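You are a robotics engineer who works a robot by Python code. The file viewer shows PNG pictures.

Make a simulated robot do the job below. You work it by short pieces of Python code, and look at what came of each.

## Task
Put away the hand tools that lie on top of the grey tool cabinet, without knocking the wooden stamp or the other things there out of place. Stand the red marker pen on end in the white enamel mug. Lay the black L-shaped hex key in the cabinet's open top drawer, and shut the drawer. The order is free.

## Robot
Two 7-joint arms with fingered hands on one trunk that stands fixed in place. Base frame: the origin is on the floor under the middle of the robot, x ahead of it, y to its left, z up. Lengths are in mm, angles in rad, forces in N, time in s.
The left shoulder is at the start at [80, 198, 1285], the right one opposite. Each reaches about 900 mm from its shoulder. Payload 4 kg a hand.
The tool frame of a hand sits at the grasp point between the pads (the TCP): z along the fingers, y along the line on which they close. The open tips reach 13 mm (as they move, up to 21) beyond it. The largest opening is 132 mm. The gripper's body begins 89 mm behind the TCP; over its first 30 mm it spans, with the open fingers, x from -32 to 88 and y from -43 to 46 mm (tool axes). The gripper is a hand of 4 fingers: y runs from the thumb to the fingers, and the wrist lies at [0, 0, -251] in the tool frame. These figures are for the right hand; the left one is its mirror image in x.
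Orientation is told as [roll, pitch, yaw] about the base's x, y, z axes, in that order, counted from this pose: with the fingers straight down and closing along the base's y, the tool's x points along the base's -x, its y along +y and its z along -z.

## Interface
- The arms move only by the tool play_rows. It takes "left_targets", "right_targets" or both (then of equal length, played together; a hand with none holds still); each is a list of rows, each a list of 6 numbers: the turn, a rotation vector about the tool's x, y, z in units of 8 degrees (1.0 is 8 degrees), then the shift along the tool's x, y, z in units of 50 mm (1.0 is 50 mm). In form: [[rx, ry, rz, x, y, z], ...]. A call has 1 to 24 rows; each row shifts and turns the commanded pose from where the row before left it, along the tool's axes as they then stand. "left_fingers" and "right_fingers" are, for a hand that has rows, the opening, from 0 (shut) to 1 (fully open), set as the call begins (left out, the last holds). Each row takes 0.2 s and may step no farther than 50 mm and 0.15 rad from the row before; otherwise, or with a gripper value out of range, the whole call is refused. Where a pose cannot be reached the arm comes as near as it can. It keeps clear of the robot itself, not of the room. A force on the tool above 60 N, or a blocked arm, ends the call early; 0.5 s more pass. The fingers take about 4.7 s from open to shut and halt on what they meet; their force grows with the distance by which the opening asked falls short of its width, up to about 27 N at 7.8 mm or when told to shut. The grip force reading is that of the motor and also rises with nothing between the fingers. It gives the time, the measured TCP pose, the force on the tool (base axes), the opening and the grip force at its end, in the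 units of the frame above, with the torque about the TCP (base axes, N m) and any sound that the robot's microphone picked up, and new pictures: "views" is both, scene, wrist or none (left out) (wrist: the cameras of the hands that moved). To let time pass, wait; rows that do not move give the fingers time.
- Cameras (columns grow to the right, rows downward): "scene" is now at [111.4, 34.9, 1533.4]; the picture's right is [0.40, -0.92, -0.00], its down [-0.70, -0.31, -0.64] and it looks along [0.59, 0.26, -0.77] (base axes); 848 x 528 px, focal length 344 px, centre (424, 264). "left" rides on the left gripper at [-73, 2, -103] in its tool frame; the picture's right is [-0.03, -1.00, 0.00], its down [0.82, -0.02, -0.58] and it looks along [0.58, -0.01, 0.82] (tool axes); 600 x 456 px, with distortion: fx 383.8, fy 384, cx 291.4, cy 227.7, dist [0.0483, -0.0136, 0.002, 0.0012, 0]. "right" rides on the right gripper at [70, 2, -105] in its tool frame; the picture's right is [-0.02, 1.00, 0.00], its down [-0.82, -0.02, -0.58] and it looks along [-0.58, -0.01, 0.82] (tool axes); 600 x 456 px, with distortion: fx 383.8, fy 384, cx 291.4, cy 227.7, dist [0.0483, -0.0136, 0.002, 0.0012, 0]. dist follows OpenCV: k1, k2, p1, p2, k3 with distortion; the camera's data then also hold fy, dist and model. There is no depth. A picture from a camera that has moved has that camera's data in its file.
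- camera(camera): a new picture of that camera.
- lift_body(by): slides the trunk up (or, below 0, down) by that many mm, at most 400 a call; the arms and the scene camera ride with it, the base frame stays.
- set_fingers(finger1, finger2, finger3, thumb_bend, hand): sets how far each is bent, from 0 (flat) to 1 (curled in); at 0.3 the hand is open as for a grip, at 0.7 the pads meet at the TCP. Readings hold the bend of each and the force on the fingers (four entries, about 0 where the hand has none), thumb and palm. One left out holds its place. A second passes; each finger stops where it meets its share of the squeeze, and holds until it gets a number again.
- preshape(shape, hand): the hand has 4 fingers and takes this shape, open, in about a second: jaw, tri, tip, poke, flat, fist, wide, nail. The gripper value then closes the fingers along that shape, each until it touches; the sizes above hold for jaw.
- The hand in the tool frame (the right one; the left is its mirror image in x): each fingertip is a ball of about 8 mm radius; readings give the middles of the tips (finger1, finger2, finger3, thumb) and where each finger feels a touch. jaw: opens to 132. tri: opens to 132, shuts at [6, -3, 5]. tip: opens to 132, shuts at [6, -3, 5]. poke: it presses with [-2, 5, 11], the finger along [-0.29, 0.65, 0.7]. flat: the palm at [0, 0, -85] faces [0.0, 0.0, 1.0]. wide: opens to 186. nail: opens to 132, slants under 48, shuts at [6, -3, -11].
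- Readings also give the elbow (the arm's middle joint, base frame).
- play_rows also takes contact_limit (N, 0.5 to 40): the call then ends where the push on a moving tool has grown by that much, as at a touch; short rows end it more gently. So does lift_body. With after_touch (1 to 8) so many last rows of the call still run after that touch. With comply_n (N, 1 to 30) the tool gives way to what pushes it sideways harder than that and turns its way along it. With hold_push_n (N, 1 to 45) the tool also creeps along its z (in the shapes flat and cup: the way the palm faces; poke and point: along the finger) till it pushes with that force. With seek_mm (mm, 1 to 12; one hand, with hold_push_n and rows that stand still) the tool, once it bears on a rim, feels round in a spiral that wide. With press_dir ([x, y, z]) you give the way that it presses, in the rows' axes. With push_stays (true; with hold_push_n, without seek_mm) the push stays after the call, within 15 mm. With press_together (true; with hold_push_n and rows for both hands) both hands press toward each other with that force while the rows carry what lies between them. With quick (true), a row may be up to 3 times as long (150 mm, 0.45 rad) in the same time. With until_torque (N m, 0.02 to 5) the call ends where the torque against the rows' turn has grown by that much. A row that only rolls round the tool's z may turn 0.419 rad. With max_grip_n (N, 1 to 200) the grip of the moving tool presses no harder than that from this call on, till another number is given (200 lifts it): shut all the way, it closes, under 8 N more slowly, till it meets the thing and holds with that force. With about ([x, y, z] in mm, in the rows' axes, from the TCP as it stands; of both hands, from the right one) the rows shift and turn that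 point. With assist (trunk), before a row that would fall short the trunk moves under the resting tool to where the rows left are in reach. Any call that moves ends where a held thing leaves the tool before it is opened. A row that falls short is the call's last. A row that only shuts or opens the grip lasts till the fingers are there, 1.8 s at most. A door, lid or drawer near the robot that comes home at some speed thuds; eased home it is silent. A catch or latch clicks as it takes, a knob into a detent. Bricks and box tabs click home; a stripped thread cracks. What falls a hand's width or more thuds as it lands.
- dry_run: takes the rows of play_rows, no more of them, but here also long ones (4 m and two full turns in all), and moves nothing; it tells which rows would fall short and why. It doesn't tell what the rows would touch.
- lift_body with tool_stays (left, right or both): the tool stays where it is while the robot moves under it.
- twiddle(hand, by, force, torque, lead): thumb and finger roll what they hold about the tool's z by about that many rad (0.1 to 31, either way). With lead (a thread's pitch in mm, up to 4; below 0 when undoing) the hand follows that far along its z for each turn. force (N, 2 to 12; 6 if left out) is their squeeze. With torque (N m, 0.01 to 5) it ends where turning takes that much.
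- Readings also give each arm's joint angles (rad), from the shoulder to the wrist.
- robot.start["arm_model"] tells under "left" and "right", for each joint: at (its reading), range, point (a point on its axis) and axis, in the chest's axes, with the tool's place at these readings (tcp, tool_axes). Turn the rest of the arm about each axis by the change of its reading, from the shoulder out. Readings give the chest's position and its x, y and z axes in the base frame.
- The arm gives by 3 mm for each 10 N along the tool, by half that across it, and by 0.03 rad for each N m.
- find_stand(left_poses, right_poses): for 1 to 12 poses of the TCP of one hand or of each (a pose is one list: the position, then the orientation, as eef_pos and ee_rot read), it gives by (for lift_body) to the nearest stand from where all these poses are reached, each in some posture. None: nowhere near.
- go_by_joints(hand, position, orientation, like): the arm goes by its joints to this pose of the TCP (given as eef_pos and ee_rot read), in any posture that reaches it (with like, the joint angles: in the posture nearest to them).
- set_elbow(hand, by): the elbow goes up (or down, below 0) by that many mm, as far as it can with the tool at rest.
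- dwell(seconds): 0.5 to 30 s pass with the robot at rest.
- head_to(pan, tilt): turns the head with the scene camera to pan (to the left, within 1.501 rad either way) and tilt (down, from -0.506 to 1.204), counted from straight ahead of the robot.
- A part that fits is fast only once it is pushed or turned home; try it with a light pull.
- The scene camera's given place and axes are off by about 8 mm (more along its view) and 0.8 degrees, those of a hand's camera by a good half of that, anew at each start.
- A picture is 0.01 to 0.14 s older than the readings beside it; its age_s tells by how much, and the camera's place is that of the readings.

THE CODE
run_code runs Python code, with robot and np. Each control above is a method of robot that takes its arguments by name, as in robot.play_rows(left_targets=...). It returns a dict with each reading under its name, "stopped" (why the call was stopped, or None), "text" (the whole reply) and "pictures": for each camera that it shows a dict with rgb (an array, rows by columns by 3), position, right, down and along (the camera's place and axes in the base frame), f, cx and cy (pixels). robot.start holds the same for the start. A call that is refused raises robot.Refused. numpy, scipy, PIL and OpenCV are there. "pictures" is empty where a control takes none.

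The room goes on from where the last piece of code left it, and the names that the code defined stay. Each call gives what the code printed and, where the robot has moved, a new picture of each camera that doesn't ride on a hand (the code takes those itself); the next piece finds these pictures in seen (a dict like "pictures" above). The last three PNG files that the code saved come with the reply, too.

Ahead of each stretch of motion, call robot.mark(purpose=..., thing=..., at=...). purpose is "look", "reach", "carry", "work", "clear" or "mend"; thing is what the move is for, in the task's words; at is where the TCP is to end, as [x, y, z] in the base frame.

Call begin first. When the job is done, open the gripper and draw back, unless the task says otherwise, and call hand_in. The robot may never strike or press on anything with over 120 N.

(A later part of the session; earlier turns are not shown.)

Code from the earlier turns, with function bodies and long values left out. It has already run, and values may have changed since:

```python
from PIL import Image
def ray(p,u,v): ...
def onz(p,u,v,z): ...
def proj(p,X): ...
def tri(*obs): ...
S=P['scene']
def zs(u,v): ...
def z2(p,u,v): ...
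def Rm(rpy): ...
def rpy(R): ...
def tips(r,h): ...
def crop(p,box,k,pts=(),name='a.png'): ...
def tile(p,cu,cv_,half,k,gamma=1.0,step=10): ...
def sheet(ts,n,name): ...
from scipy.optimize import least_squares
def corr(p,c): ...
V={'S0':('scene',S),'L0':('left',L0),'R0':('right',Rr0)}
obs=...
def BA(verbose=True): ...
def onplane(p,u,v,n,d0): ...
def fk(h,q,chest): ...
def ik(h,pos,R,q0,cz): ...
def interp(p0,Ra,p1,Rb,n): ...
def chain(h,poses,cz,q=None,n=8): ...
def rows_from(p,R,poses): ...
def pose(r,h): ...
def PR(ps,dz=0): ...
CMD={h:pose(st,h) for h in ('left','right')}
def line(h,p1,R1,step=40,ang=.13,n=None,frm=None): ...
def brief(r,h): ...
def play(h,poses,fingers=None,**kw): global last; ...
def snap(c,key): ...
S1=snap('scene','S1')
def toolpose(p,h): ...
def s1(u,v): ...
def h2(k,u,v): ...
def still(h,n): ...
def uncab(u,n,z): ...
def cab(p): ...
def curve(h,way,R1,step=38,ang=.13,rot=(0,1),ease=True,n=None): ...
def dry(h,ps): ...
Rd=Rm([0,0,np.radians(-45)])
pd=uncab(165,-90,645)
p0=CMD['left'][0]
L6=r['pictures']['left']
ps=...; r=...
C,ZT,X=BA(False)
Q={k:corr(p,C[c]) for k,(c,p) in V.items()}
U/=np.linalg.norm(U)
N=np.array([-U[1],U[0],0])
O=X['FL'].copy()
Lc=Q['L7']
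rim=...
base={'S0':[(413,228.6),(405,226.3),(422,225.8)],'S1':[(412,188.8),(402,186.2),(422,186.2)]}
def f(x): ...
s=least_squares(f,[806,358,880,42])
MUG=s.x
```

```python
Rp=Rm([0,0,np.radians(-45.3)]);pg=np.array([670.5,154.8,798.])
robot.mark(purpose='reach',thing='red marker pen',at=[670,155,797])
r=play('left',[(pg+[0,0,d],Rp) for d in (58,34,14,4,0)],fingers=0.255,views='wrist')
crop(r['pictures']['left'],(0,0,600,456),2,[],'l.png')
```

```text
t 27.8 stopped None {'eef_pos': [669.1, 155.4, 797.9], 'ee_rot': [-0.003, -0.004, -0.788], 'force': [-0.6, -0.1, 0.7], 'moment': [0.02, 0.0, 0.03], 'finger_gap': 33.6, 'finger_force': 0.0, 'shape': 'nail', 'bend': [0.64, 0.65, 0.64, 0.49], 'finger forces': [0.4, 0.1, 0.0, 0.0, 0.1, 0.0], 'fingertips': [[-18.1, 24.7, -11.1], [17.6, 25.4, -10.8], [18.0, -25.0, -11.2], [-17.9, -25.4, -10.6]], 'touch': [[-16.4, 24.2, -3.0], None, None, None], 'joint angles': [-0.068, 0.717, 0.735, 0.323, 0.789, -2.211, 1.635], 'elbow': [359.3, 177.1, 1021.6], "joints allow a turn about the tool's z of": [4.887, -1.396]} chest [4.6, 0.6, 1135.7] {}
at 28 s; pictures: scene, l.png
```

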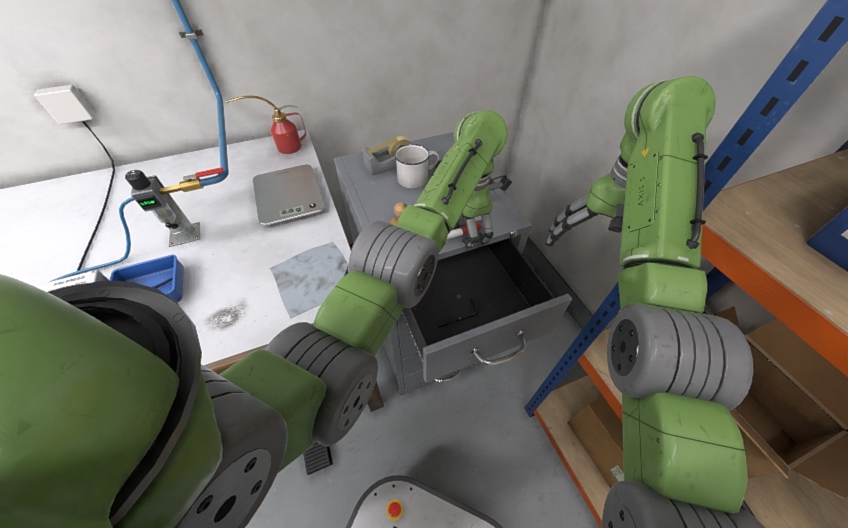

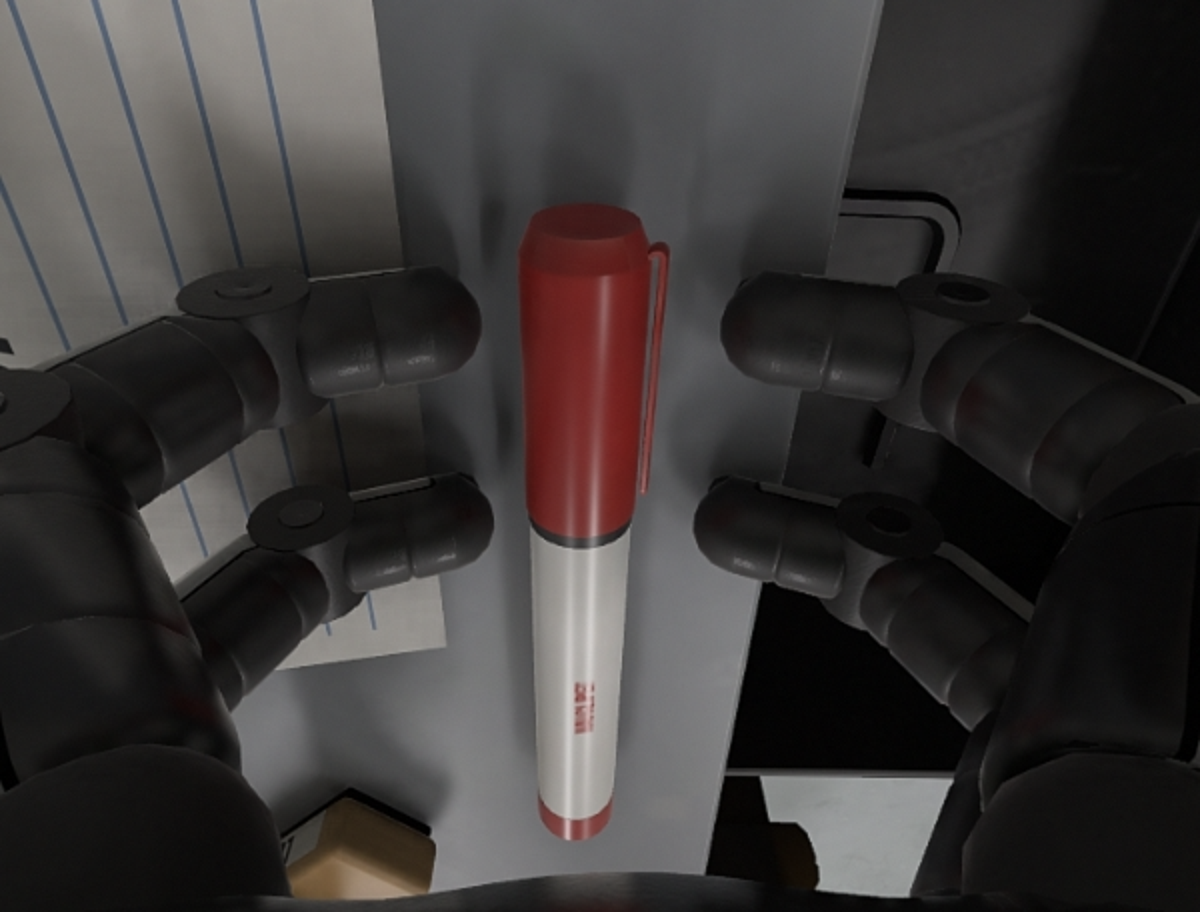

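```python
r=play('left',still('left',5),fingers=0,max_grip_n=6,hold_push_n=2,views='wrist')
crop(r['pictures']['left'],(0,0,600,456),2,[],'l.png')
```

```text
t 30.0 stopped None {'eef_pos': [669.8, 155.3, 796.2], 'ee_rot': [-0.003, -0.004, -0.788], 'force': [0.3, -0.1, 2.1], 'mean force': [0.46, 0.28, 1.58], 'moment': [0.02, 0.02, -0.01], 'finger_gap': 15.0, 'finger_force': 5.9, 'shape': 'nail', 'bend': [0.72, 0.72, 0.72, 0.54], 'finger forces': [3.5, 5.3, 4.4, 0.0, 3.2, 0.0], 'fingertips': [[-18.3, 12.9, -11.7], [18.0, 14.3, -11.8], [18.7, -12.9, -11.6], [-17.7, -17.4, -11.5]], 'touch': [[-18.6, 7.9, -12.4], [19.6, 10.4, -10.2], [17.8, -7.8, -13.1], [-19.1, -11.8, -13.2]], 'joint angles': [-0.07, 0.714, 0.737, 0.325, 0.789, -2.211, 1.635], 'elbow': [359.3, 179.4, 1025.5], "joints allow a turn about the tool's z of": [4.887, -1.396]} chest [4.7, 0.5, 1135.6] {}
at 30 s; pictures: scene, l.png
```

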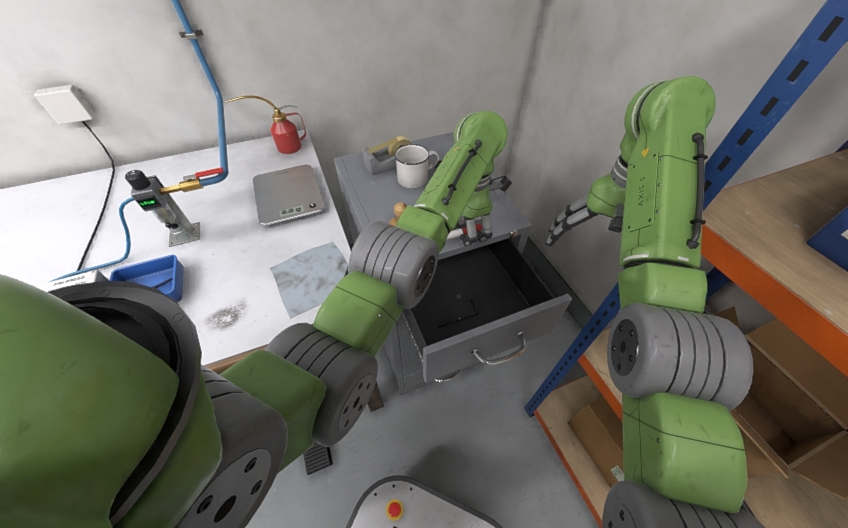

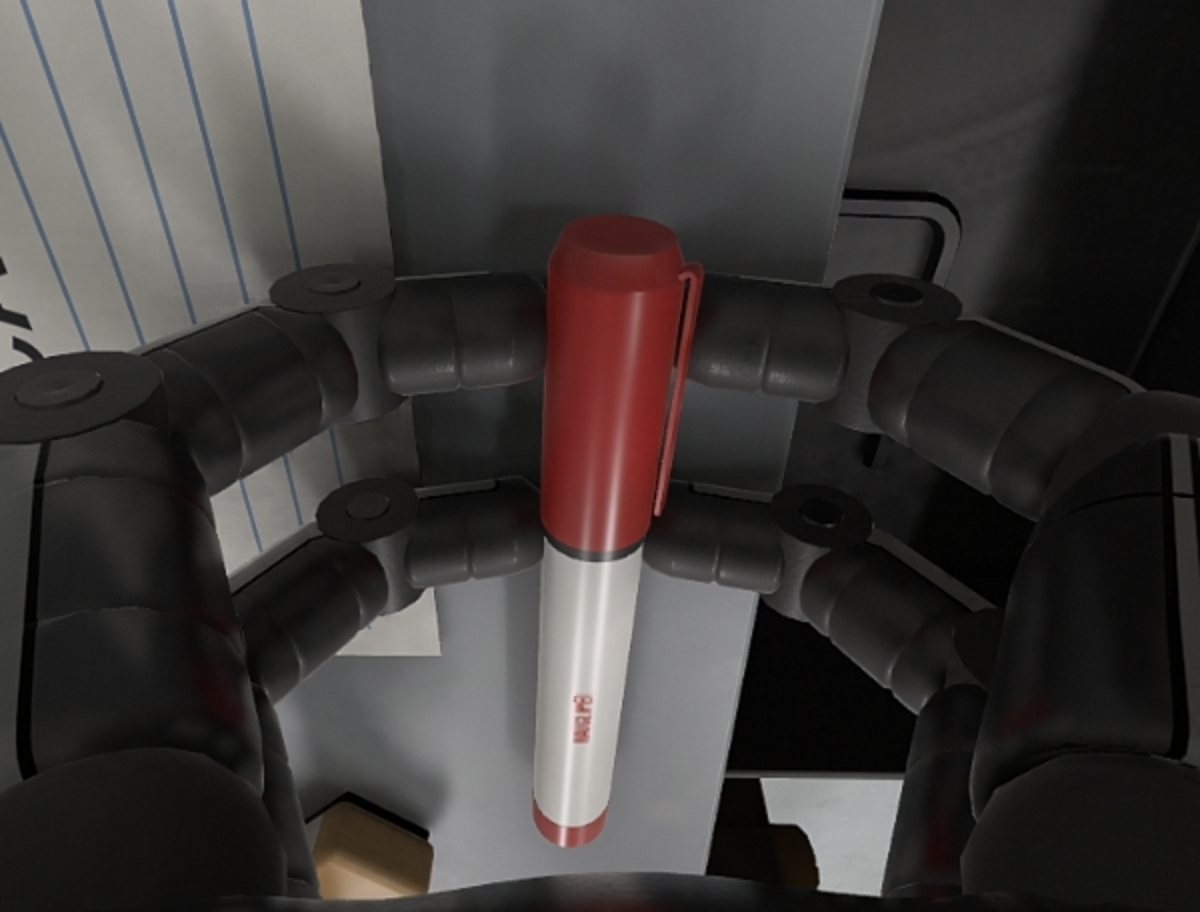

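```python
Rmug=Rm([0,np.radians(-74),np.radians(-25)]);pb=np.array([104,1,-12.])
ph=np.array([MUG[0],MUG[1],900])-Rmug@pb;print(ph)
p0=CMD['left'][0]
pre=[(p0+[0,0,d],CMD['left'][1]) for d in (8,16,26)]
sv=CMD['left'];CMD['left']=pre[-1]
ps=curve('left',[p0+[2,5,80],[700,200,960],[765,285,1008],ph],Rmug,rot=(.05,.95),step=34,ang=.12);CMD['left']=sv
pcarry=pre+ps
dry('left',pcarry+[(ph-[0,0,95],Rmug)])
q=np.array(last['left_joint angles'])
for p,R in pcarry+[(ph-[0,0,95],Rmug)]:
    q,e=ik('left',p,R,q,1136);pts=fk('left',q,np.array([6,1.5,1132.5]))[0]
    print(p.round(),'bottom',(p+R@pb).round(),'wrist',pts[5].round(),'elbow',pts[3].round(),q.round(2),round(e))
```

```text
[837.678 339.549 996.664]
18 every row is in reach
left fingertips at the last pose, as now bent (base frame): [[837.0, 355.0, 922.0], [829.0, 360.0, 888.0], [817.0, 335.0, 888.0], [825.0, 328.0, 922.0]]
[670. 155. 804.] bottom [597. 230. 816.] wrist [ 670.  157. 1056.] elbow [ 364.  178. 1027.] [-0.07  0.73  0.74  0.31  0.8  -2.23  1.65] 0
[670. 155. 812.] bottom [597. 230. 824.] wrist [ 670.  157. 1064.] elbow [ 365.  178. 1032.] [-0.07  0.74  0.75  0.3   0.81 -2.24  1.66] 0
[670. 155. 822.] bottom [597. 230. 834.] wrist [ 670.  157. 1074.] elbow [ 365.  178. 1038.] [-0.07  0.75  0.77  0.28  0.83 -2.27  1.67] 0
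[670. 156. 835.] bottom [597. 230. 847.] wrist [ 670.  157. 1087.] elbow [ 366.  178. 1046.] [-0.07  0.76  0.79  0.26  0.84 -2.3   1.69] 0
[671. 158. 859.] bottom [596. 231. 863.] wrist [ 656.  169. 1109.] elbow [ 355.  184. 1046.] [-0.05  0.69  0.92  0.29  0.9  -2.32  1.71] 0
[673. 163. 887.] bottom [597. 234. 880.] wrist [ 634.  190. 1134.] elbow [ 341.  194. 1042.] [-0.01  0.59  1.05  0.35  0.96 -2.31  1.73] 0
[679. 172. 914.] bottom [602. 240. 895.] wrist [ 616.  214. 1154.] elbow [ 331.  205. 1040.] [ 0.03  0.53  1.13  0.41  1.01 -2.28  1.72] 0
[688. 184. 939.] bottom [612. 249. 908.] wrist [ 602.  240. 1168.] elbow [ 325.  217. 1037.] [ 0.08  0.49  1.17  0.46  1.05 -2.23  1.69] 0
[700. 200. 960.] bottom [626. 260. 918.] wrist [ 591.  267. 1176.] elbow [ 321.  231. 1034.] [ 0.14  0.47  1.17  0.52  1.08 -2.15  1.65] 0
[714. 219. 978.] bottom [642. 274. 925.] wrist [ 583.  297. 1178.] elbow [ 319.  245. 1029.] [ 0.2   0.47  1.16  0.57  1.11 -2.06  1.59] 0
[728. 240. 992.] bottom [661. 290. 929.] wrist [ 577.  327. 1173.] elbow [ 318.  259. 1023.] [ 0.25  0.47  1.12  0.61  1.14 -1.95  1.52] 0
[ 744.  262. 1003.] bottom [682. 305. 931.] wrist [ 575.  355. 1163.] elbow [ 317.  273. 1017.] [ 0.31  0.48  1.06  0.63  1.17 -1.82  1.44] 0
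[ 763.  283. 1008.] bottom [707. 320. 928.] wrist [ 577.  382. 1145.] elbow [ 318.  286. 1010.] [ 0.36  0.51  0.99  0.65  1.19 -1.68  1.34] 0
[ 785.  303. 1008.] bottom [736. 332. 920.] wrist [ 584.  404. 1120.] elbow [ 321.  296. 1003.] [ 0.39  0.55  0.89  0.64  1.23 -1.51  1.22] 0
[ 808.  320. 1005.] bottom [767. 343. 911.] wrist [ 595.  423. 1091.] elbow [327. 305. 998.] [ 0.41  0.6   0.77  0.62  1.28 -1.35  1.08] 0
[ 827.  333. 1000.] bottom [791. 351. 904.] wrist [ 608.  435. 1070.] elbow [335. 312. 999.] [ 0.42  0.68  0.65  0.58  1.34 -1.24  0.95] 0
[838. 340. 997.] bottom [802. 357. 900.] wrist [ 619.  442. 1066.] elbow [ 344.  317. 1008.] [ 0.43  0.76  0.58  0.53  1.35 -1.21  0.9 ] 0
[838. 340. 902.] bottom [802. 357. 805.] wrist [619. 442. 971.] elbow [339. 314. 975.] [ 0.43  0.74  0.41  0.52  1.43 -1.1   0.65] 0
at 30 s; pictures: scene
```

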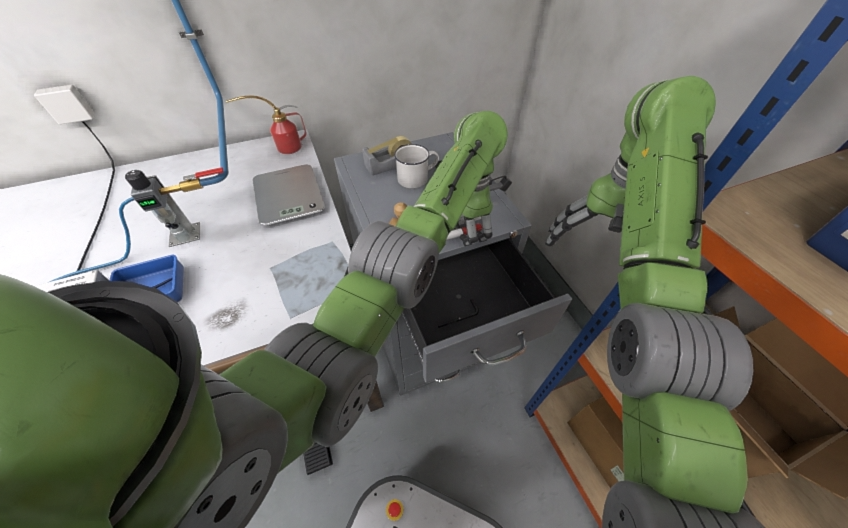

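```python
robot.mark(purpose='carry',thing='red marker pen',at=[838,340,905])
r=play('left',pcarry,views='both');L8=r['pictures']['left'];S8=r['pictures']['scene']
p,R=pose(r,'left');th=np.linspace(0,2*np.pi,13)[:-1];ring=np.c_[MUG[0]+MUG[3]*np.cos(th),MUG[1]+MUG[3]*np.sin(th),np.full(12,MUG[2])]
crop(corr(L8,C['left']),(0,0,600,456),2,np.r_[[p+R@pb],ring],'l.png')
crop(corr(S8,C['scene']),(320,50,520,250),6,[p+R@pb],'a.png')
```

```text
t 34.7 stopped None {'eef_pos': [837.3, 341.1, 998.1], 'ee_rot': [-0.007, -1.288, -0.432], 'force': [-0.2, -0.5, 0.5], 'moment': [-0.01, 0.01, -0.01], 'finger_gap': 15.1, 'finger_force': 6.0, 'shape': 'nail', 'bend': [0.72, 0.72, 0.72, 0.54], 'finger forces': [3.0, 5.1, 5.2, 0.0, 2.9, 0.1], 'fingertips': [[-18.3, 12.9, -11.7], [18.0, 14.3, -11.8], [18.7, -12.9, -11.6], [-17.8, -17.1, -11.3]], 'touch': [[-17.6, 6.4, -12.5], [18.7, 8.0, -12.4], [17.5, -9.2, -13.0], [-18.2, -11.3, -14.7]], 'joint angles': [0.428, 0.757, 0.609, 0.517, 1.351, -1.22, 0.908], 'elbow': [338.0, 317.4, 1009.8], "joints allow a turn about the tool's z of": [4.014, -2.269]} chest [5.0, 1.8, 1130.3] {}
at 35 s; pictures: scene, l.png, a.png
```

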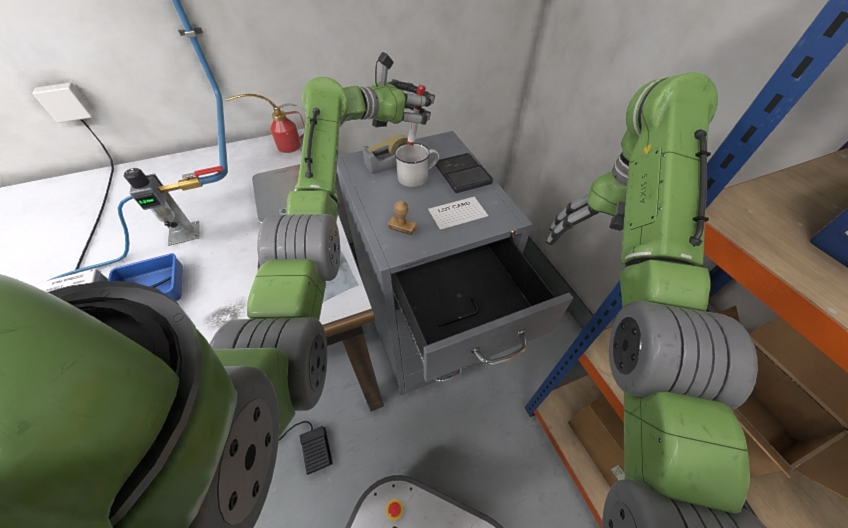

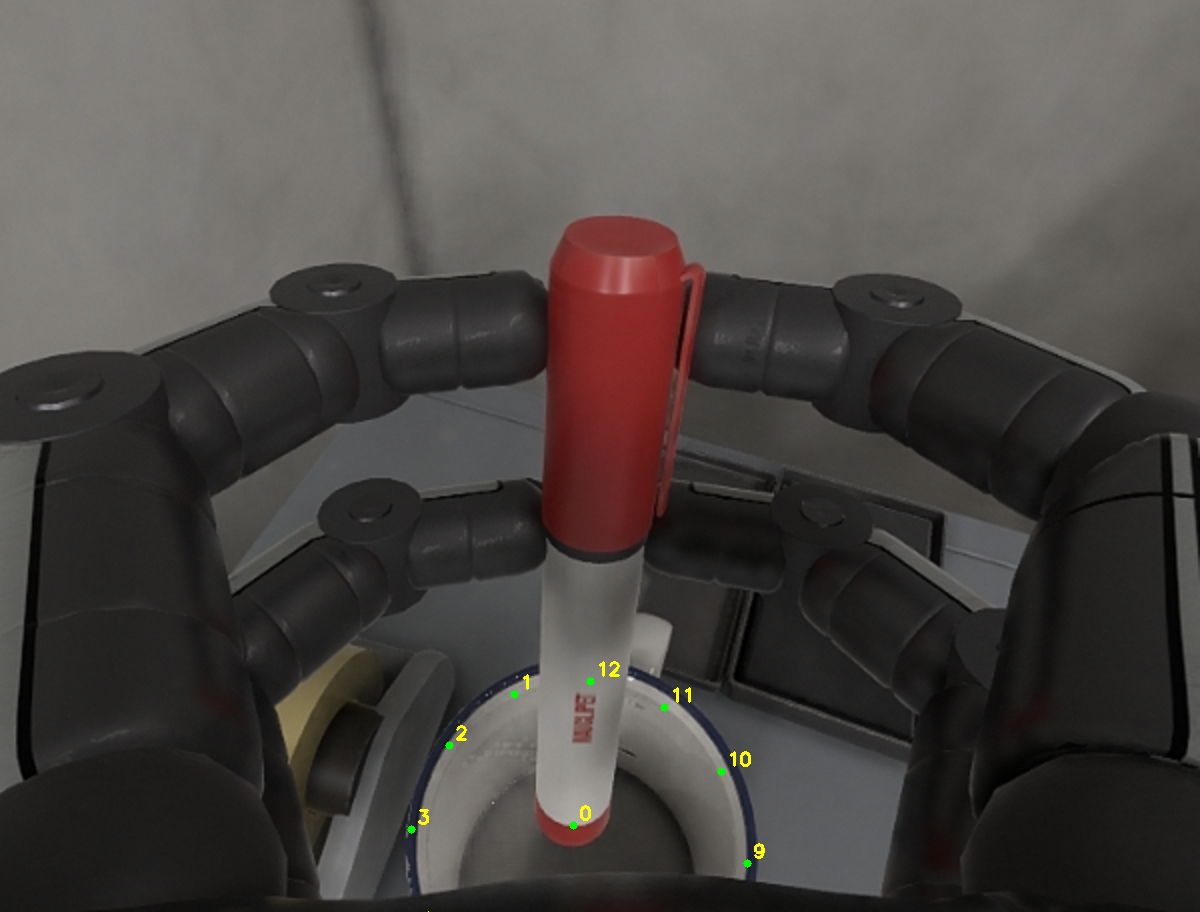

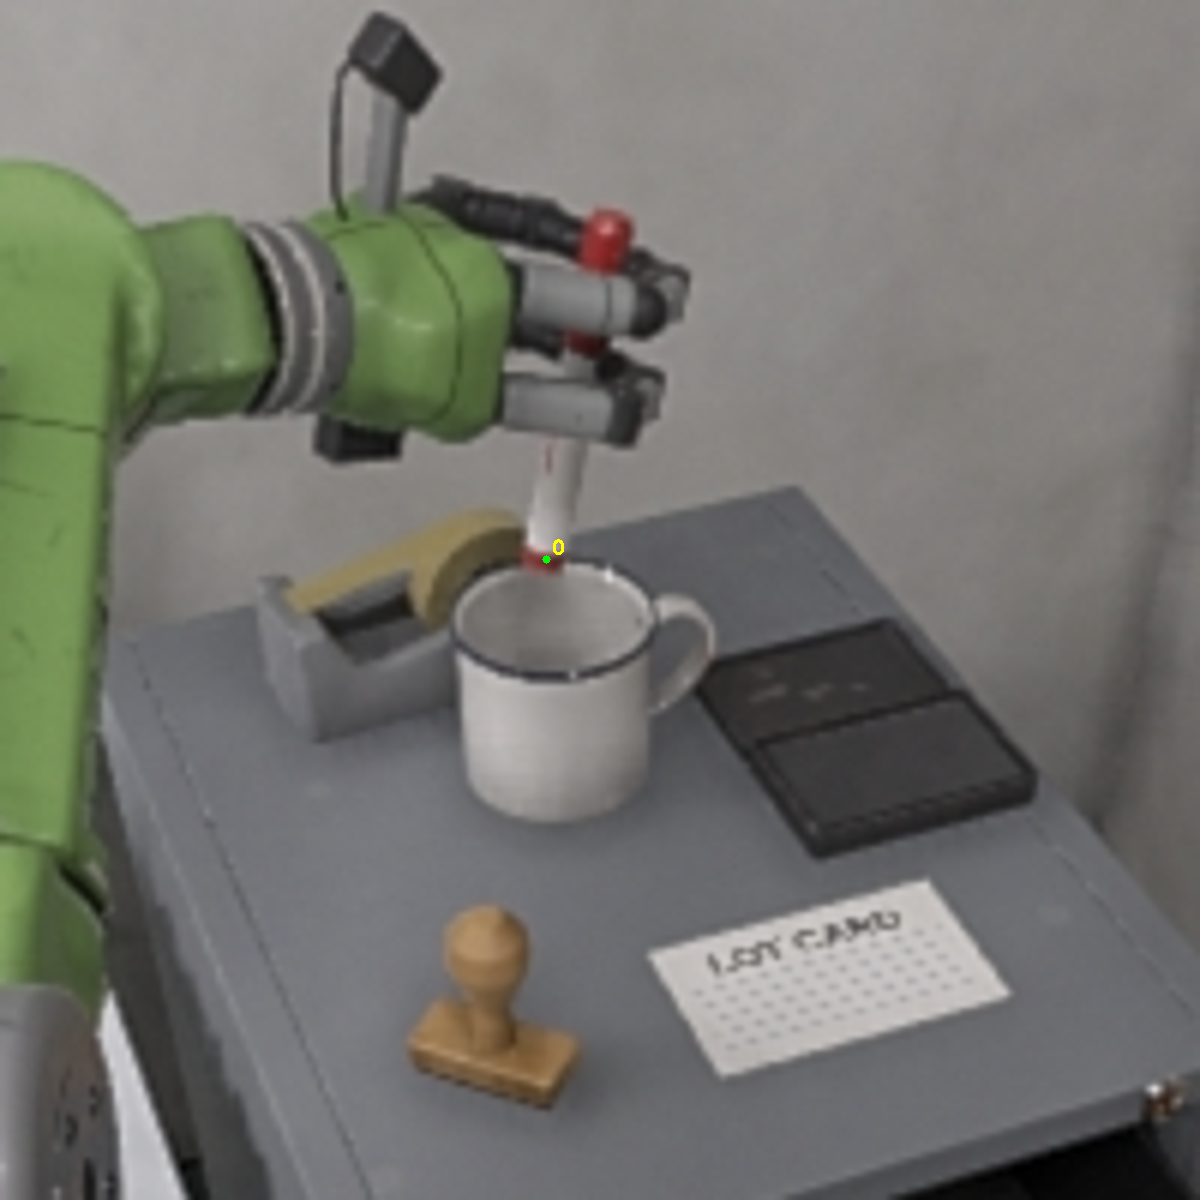

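```python
Q['L8']=corr(L8,C['left']);rim['L8']=[h2('',*uv)[1:] for uv in [(412,860),(425,785),(470,715),(530,673),(640,677),(700,722),(740,790),(751,860)]];base['L8']=[]
s=least_squares(f,MUG);print('mug',s.x,np.round(s.fun,1));MUG=s.x
pe=np.array([MUG[0]-2,MUG[1]+1,805])-Rmug@pb;print(pe)
r=play('left',[(pe+[0,0,d],Rmug) for d in (82,60,38,20,11)])
r=play('left',[(pe+[0,0,d],Rmug) for d in (8.5,6,4,2,0)],contact_limit=1.5,views='both')
crop(r['pictures']['left'],(0,0,600,456),2,[],'l.png')
crop(r['pictures']['scene'],(340,90,490,240),8,[],'a.png')
```

```text
mug [802.368 356.739 875.313  43.123] [ 0.5 -0.7 -1.5 -0.7  0.2 -1.8  0.1 -2.4  2.   1.6 -1.6  0.3 -0.3  0.5 -0.6  0.1  0.3 -0.1 -1.3 -0.6 -0.1 -2.3 -1.4 -0.5  0.7  2.8  3.1  2.1  1.3  0.3]
[836.381 339.842 901.664]
t 36.1 stopped None {'eef_pos': [836.3, 341.4, 913.5], 'ee_rot': [-0.007, -1.29, -0.43], 'force': [-0.5, 0.0, 0.4], 'moment': [0.01, -0.02, -0.02], 'finger_gap': 15.1, 'finger_force': 6.0, 'shape': 'nail', 'bend': [0.72, 0.72, 0.72, 0.54], 'finger forces': [3.0, 5.1, 5.1, 0.1, 2.9, 0.0], 'fingertips': [[-18.3, 12.9, -11.7], [18.0, 14.3, -11.8], [18.7, -12.9, -11.6], [-17.8, -17.1, -11.3]], 'touch': [[-18.0, 6.5, -12.9], [19.0, 7.5, -13.7], [17.5, -8.9, -13.1], [-19.1, -11.3, -15.0]], 'joint angles': [0.429, 0.726, 0.475, 0.517, 1.417, -1.121, 0.698], 'elbow': [337.8, 312.0, 979.0], "joints allow a turn about the tool's z of": [3.665, -2.443]} chest [5.0, 1.9, 1130.3] {}
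t 37.5 stopped None {'eef_pos': [835.6, 340.4, 902.1], 'ee_rot': [-0.007, -1.287, -0.43], 'force': [-0.4, -0.4, -0.7], 'moment': [-0.03, 0.01, 0.0], 'finger_gap': 15.1, 'finger_force': 5.8, 'shape': 'nail', 'bend': [0.72, 0.72, 0.72, 0.54], 'finger forces': [3.0, 5.1, 5.0, 0.1, 2.9, 0.1], 'fingertips': [[-18.3, 12.9, -11.7], [18.0, 14.3, -11.8], [18.7, -12.9, -11.6], [-17.8, -17.1, -11.3]], 'touch': [[-19.0, 6.9, -12.2], [19.5, 8.0, -12.9], [18.6, -9.0, -13.5], [-19.3, -11.1, -15.0]], 'joint angles': [0.429, 0.726, 0.45, 0.513, 1.428, -1.108, 0.667], 'elbow': [336.4, 313.5, 973.0], "joints allow a turn about the tool's z of": [3.665, -2.443]} chest [4.9, 1.8, 1130.2] {}
at 38 s; pictures: scene, l.png, a.png
```

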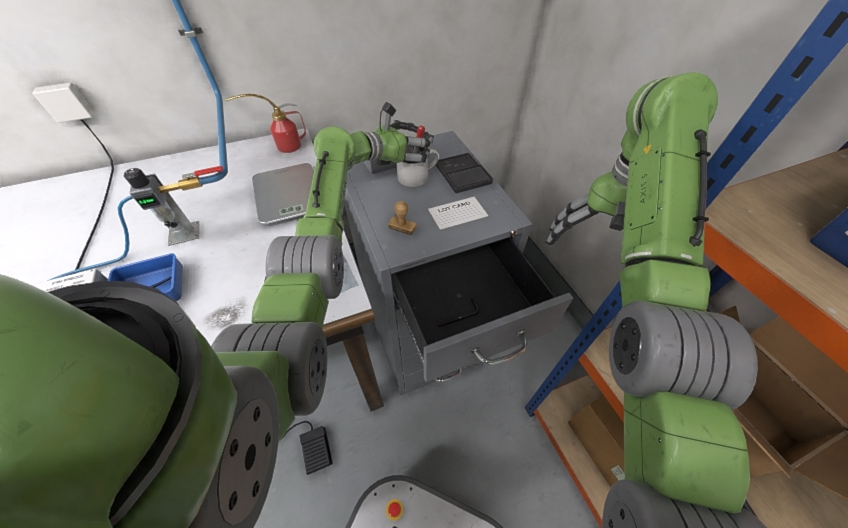

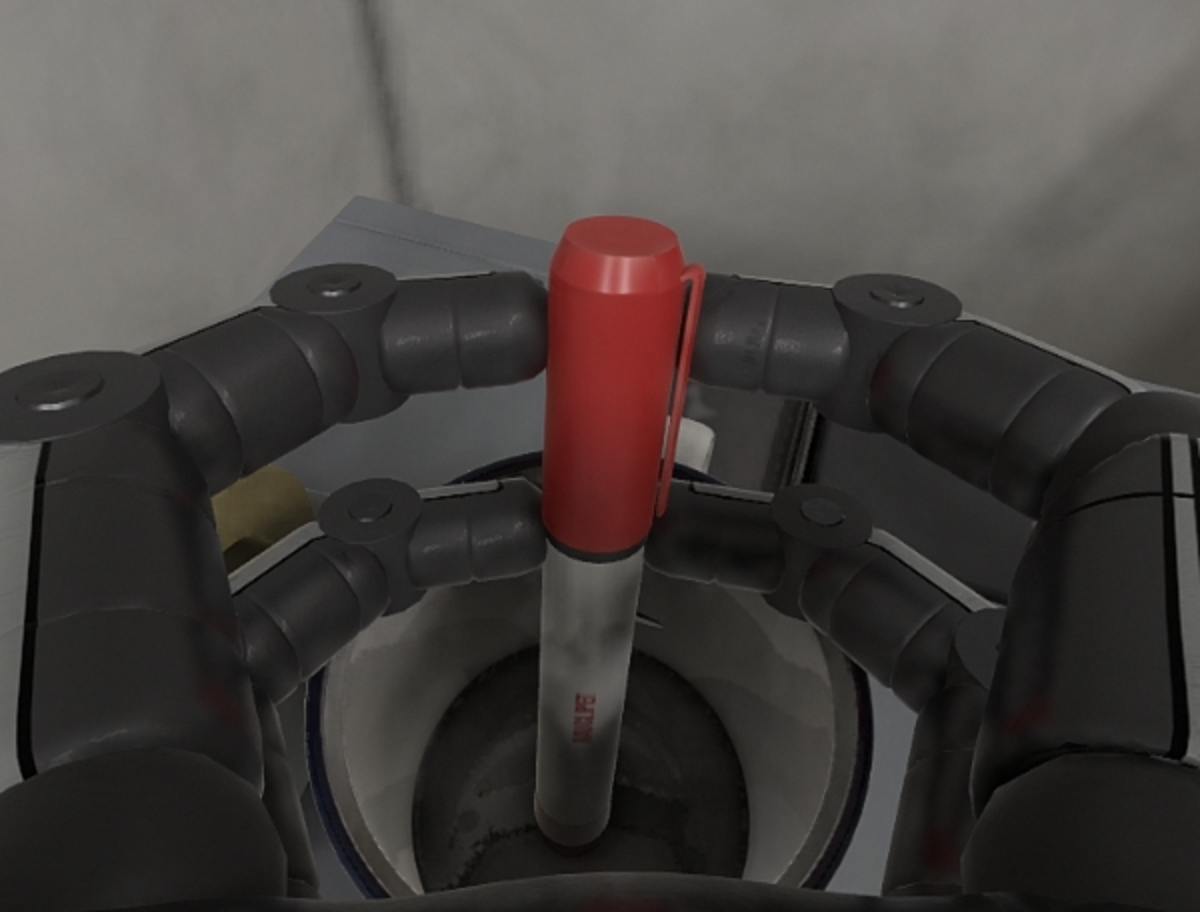

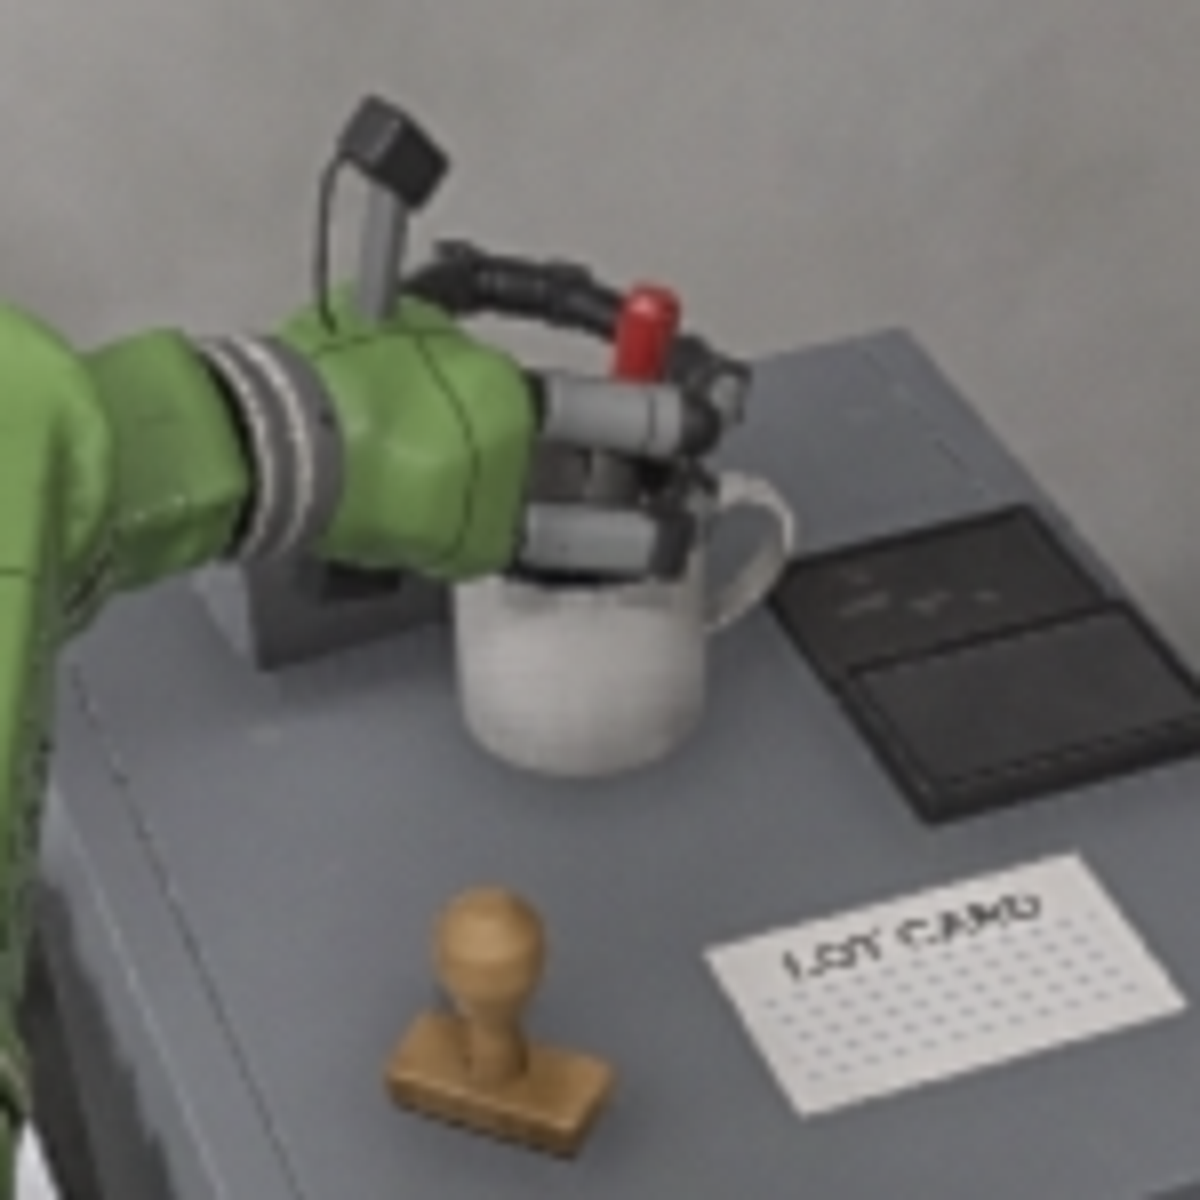

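```python
robot.mark(purpose='clear',thing='red marker pen',at=[735,400,990])
p0=CMD['left'][0]
r=play('left',[(p0+[0,0,d],Rmug) for d in (0,0,0,1,3)],fingers=0.35,views='both')
crop(r['pictures']['left'],(0,0,600,456),2,[],'l.png')
```

```text
t 39.7 stopped None {'eef_pos': [837.9, 340.3, 904.3], 'ee_rot': [-0.006, -1.287, -0.432], 'force': [0.0, 0.0, 0.4], 'moment': [0.02, 0.01, 0.03], 'finger_gap': 47.6, 'finger_force': 0.1, 'shape': 'nail', 'bend': [0.6, 0.6, 0.6, 0.43], 'finger forces': [0.1, 0.0, 0.0, 0.0, 0.1, 0.0], 'fingertips': [[-17.6, 30.7, -10.6], [17.4, 31.0, -11.0], [18.5, -31.0, -10.8], [-17.9, -31.5, -10.2]], 'joint angles': [0.429, 0.73, 0.452, 0.511, 1.426, -1.11, 0.672], 'elbow': [335.1, 312.4, 980.6], "joints allow a turn about the tool's z of": [3.665, -2.443]} chest [4.9, 1.8, 1130.2] {}
at 40 s; pictures: scene, l.png
```

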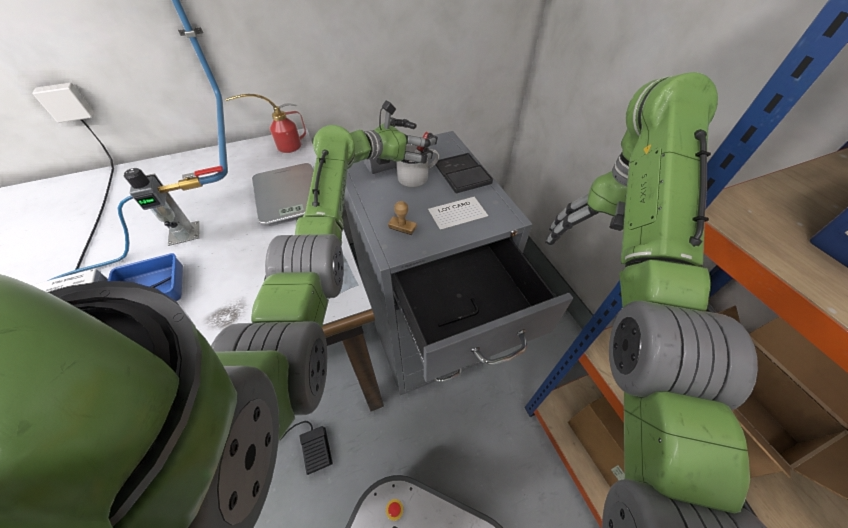

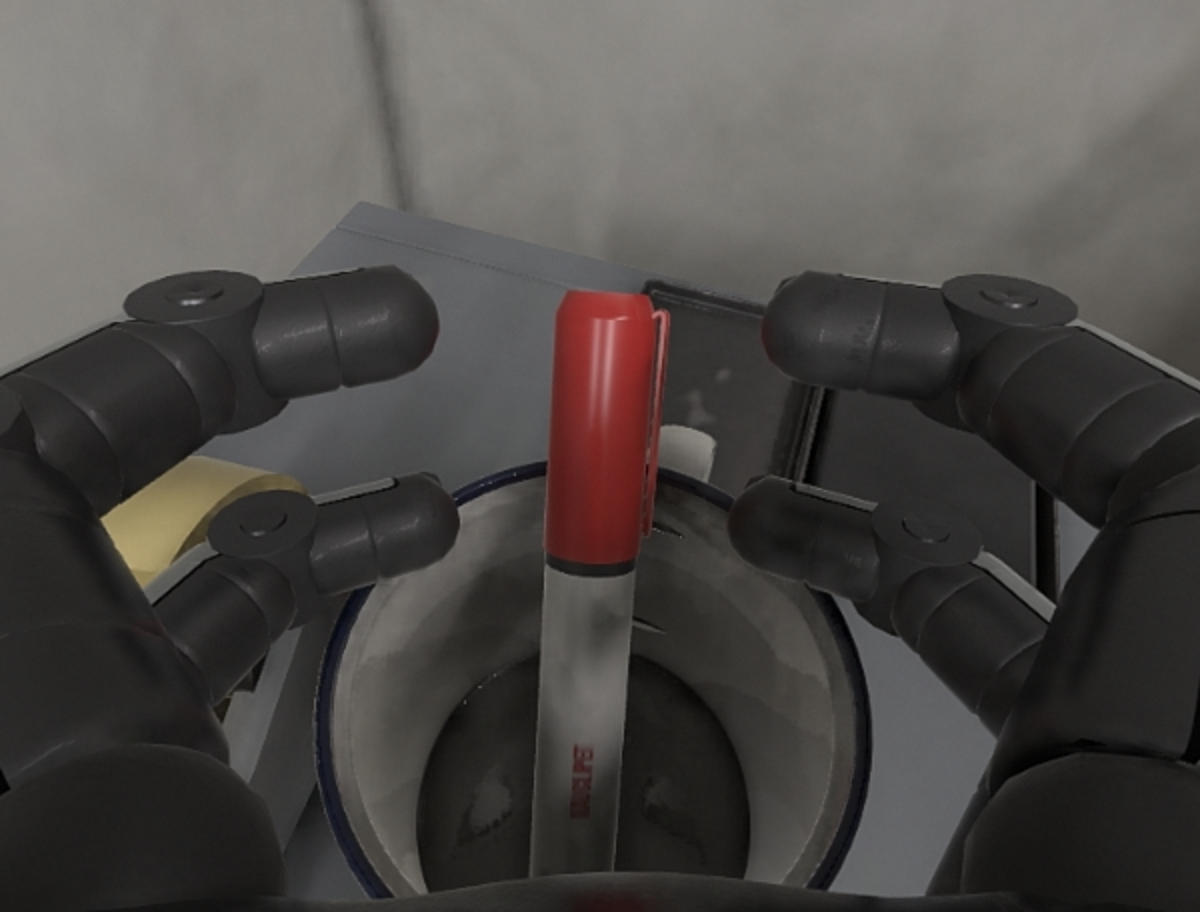

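```python
p0=CMD['left'][0];bk=-Rmug[:,2]
ps=curve('left',[p0+bk*25+[0,0,14],p0+bk*70+[0,0,40],[735,400,990]],Rmug);dry('left',ps)
r=play('left',ps,fingers=1,views='both');S9=r['pictures']['scene']
crop(r['pictures']['left'],(0,0,600,456),2,[],'l.png')
crop(S9,(300,110,620,410),4,[],'a.png')
for k,pts_,bar in (('S0',[zs(741,1138),zs(938,1056)],zs(872,1177)),('S1',[s1(698,966),s1(881,896)],s1(830,996))):
    hs=[onplane(Q[k],*o[1:],N,O@N-200) for o in pts_];print([cab(h).round() for h in hs],cab(onz(Q[k],*bar[1:],hs[0][2])))
CMD['right']=pose(r,'right');print(CMD['right'][0],cab(CMD['right'][0]))
Rr=Rm([0,np.radians(-35),np.arctan2(N[1],N[0])]);tipsR=np.array(r['right_fingertips'])
print([ (cab(O+Rr@t)-[0,0,O[2]]).round(1) for t in tipsR])
pr=curve('right',[uncab(290,-215,872),uncab(215,-250,810),uncab(192,-250,762),uncab(190,-236,744)],Rr,rot=(0,.8))
push=line('right',uncab(190,-22,744),Rr,frm=pr[-1])
dry('right',pr+push)
q=np.array(r['right_joint angles'])
for p,R in pr+push:
    q,e=ik('right',p,R,q,1130);pts=fk('right',q,np.array([6,1.5,1126.5]))[0]
    print(cab(p).round(),[cab(p+R@t).round().tolist() for t in tipsR[[1,2]]],'j3',pts[2].round(),'elbow',pts[3].round(),q.round(2),round(e))
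```

```text
4 every row is in reach
left fingertips at the last pose, as now bent (base frame): [[743.0, 432.0, 1010.0], [734.0, 436.0, 976.0], [708.0, 379.0, 976.0], [718.0, 375.0, 1010.0]]
t 41.1 stopped None {'eef_pos': [734.9, 401.7, 989.2], 'ee_rot': [-0.006, -1.287, -0.432], 'force': [0.3, 0.5, 0.1], 'moment': [0.02, 0.01, 0.01], 'finger_gap': 131.2, 'finger_force': 0.1, 'shape': 'nail', 'bend': [0.3, 0.29, 0.3, 0.3], 'finger forces': [0.1, 0.0, 0.0, 0.0, 0.1, 0.0], 'fingertips': [[-17.9, 73.8, 5.1], [17.8, 74.7, 5.3], [18.3, -74.1, 3.9], [-18.1, -73.6, 4.5]], 'joint angles': [0.614, 0.414, 0.867, 0.735, 1.503, -1.489, 1.033], 'elbow': [276.2, 335.4, 964.4], "joints allow a turn about the tool's z of": [4.189, -2.269]} chest [4.8, 1.8, 1130.2] {}
[array([ 135., -200.,  699.]), array([ 245., -200.,  701.])] [ 185.549 -240.705  698.792]
[array([ 134., -200.,  703.]), array([ 246., -200.,  701.])] [ 189.666 -240.385  703.158]
[629.1 -92.  905.9] [ 371.042 -169.583  905.9  ]
[array([-73.7, -11.1, -15.5]), array([-73.3,  17.1,   6.5]), array([74.9, 17.6,  5.2]), array([ 74.1, -11.8, -14.5])]
17 every row is in reach
right fingertips at the last pose, as now bent (base frame): [[544.0, 185.0, 732.0], [564.0, 205.0, 753.0], [669.0, 101.0, 753.0], [648.0, 80.0, 732.0]]
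[ 360. -176.  903.] [[318.0, -114.0, 900.0], [427.0, -214.0, 897.0]] j3 [ 170. -180.  985.] elbow [ 331. -147. 1033.] [-0.2   0.56  1.08  0.45  1.86  2.85  0.44] 0
[ 340. -188.  896.] [[293.0, -128.0, 896.0], [410.0, -219.0, 890.0]] j3 [ 140. -185.  969.] elbow [ 303. -151. 1008.] [-0.21  0.35  1.23  0.57  1.89  2.85  0.39] 0
[ 316. -201.  886.] [[264.0, -147.0, 888.0], [389.0, -225.0, 879.0]] j3 [ 103. -192.  960.] elbow [ 270. -155.  975.] [-0.22  0.13  1.32  0.78  1.94  2.82  0.34] 0
[ 293. -214.  873.] [[235.0, -165.0, 878.0], [368.0, -230.0, 868.0]] j3 [  73. -199.  959.] elbow [ 239. -160.  943.] [-0.23 -0.06  1.32  1.02  2.03  2.76  0.32] 0
[ 269. -226.  859.] [[207.0, -184.0, 866.0], [346.0, -234.0, 855.0]] j3 [  50. -205.  962.] elbow [ 209. -166.  911.] [-0.24 -0.2   1.26  1.28  2.15  2.68  0.33] 0
[ 247. -237.  844.] [[181.0, -202.0, 851.0], [324.0, -237.0, 842.0]] j3 [  32. -210.  967.] elbow [ 177. -174.  882.] [-0.24 -0.32  1.16  1.51  2.29  2.56  0.36] 0
[ 227. -247.  825.] [[157.0, -219.0, 832.0], [303.0, -239.0, 825.0]] j3 [  19. -213.  972.] elbow [ 143. -182.  858.] [-0.24 -0.4   1.03  1.71  2.47  2.39  0.39] 0
[ 210. -251.  801.] [[137.0, -231.0, 808.0], [285.0, -236.0, 805.0]] j3 [   8. -215.  977.] elbow [ 109. -191.  840.] [-0.24 -0.47  0.91  1.84  2.66  2.18  0.42] 0
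[ 197. -252.  775.] [[123.0, -235.0, 781.0], [272.0, -235.0, 780.0]] j3 [   3. -218.  980.] elbow [  86. -196.  831.] [-0.26 -0.51  0.82  1.89  2.76  2.03  0.47] 0
[ 190. -245.  754.] [[117.0, -228.0, 760.0], [265.0, -228.0, 759.0]] j3 [   5. -220.  979.] elbow [  80. -198.  826.] [-0.29 -0.5   0.76  1.87  2.79  1.93  0.53] 0
[ 190. -236.  744.] [[117.0, -219.0, 750.0], [265.0, -218.0, 749.0]] j3 [   9. -220.  977.] elbow [  85. -197.  824.] [-0.3  -0.47  0.74  1.84  2.81  1.89  0.56] 0
[ 190. -200.  744.] [[117.0, -183.0, 750.0], [265.0, -183.0, 749.0]] j3 [  27. -218.  969.] elbow [ 114. -185.  825.] [-0.36 -0.36  0.72  1.74  2.79  1.87  0.61] 0
[ 190. -165.  744.] [[117.0, -148.0, 750.0], [265.0, -147.0, 749.0]] j3 [  45. -213.  964.] elbow [ 143. -172.  829.] [-0.4  -0.25  0.7   1.64  2.78  1.84  0.66] 0
[ 190. -129.  744.] [[117.0, -112.0, 750.0], [265.0, -111.0, 749.0]] j3 [  63. -206.  960.] elbow [ 170. -157.  835.] [-0.43 -0.13  0.67  1.53  2.78  1.8   0.7 ] 0
[190. -93. 744.] [[117.0, -76.0, 750.0], [265.0, -76.0, 749.0]] j3 [  82. -198.  959.] elbow [ 195. -141.  844.] [-0.46 -0.01  0.63  1.42  2.78  1.75  0.74] 0
[190. -58. 744.] [[117.0, -41.0, 750.0], [265.0, -40.0, 749.0]] j3 [ 101. -188.  960.] elbow [ 221. -124.  855.] [-0.49  0.12  0.58  1.3   2.8   1.7   0.78] 0
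[190. -22. 744.] [[117.0, -5.0, 750.0], [265.0, -4.0, 749.0]] j3 [ 120. -176.  964.] elbow [ 245. -106.  870.] [-0.51  0.26  0.52  1.18  2.81  1.63  0.83] 0
at 41 s; pictures: scene, l.png, a.png
```

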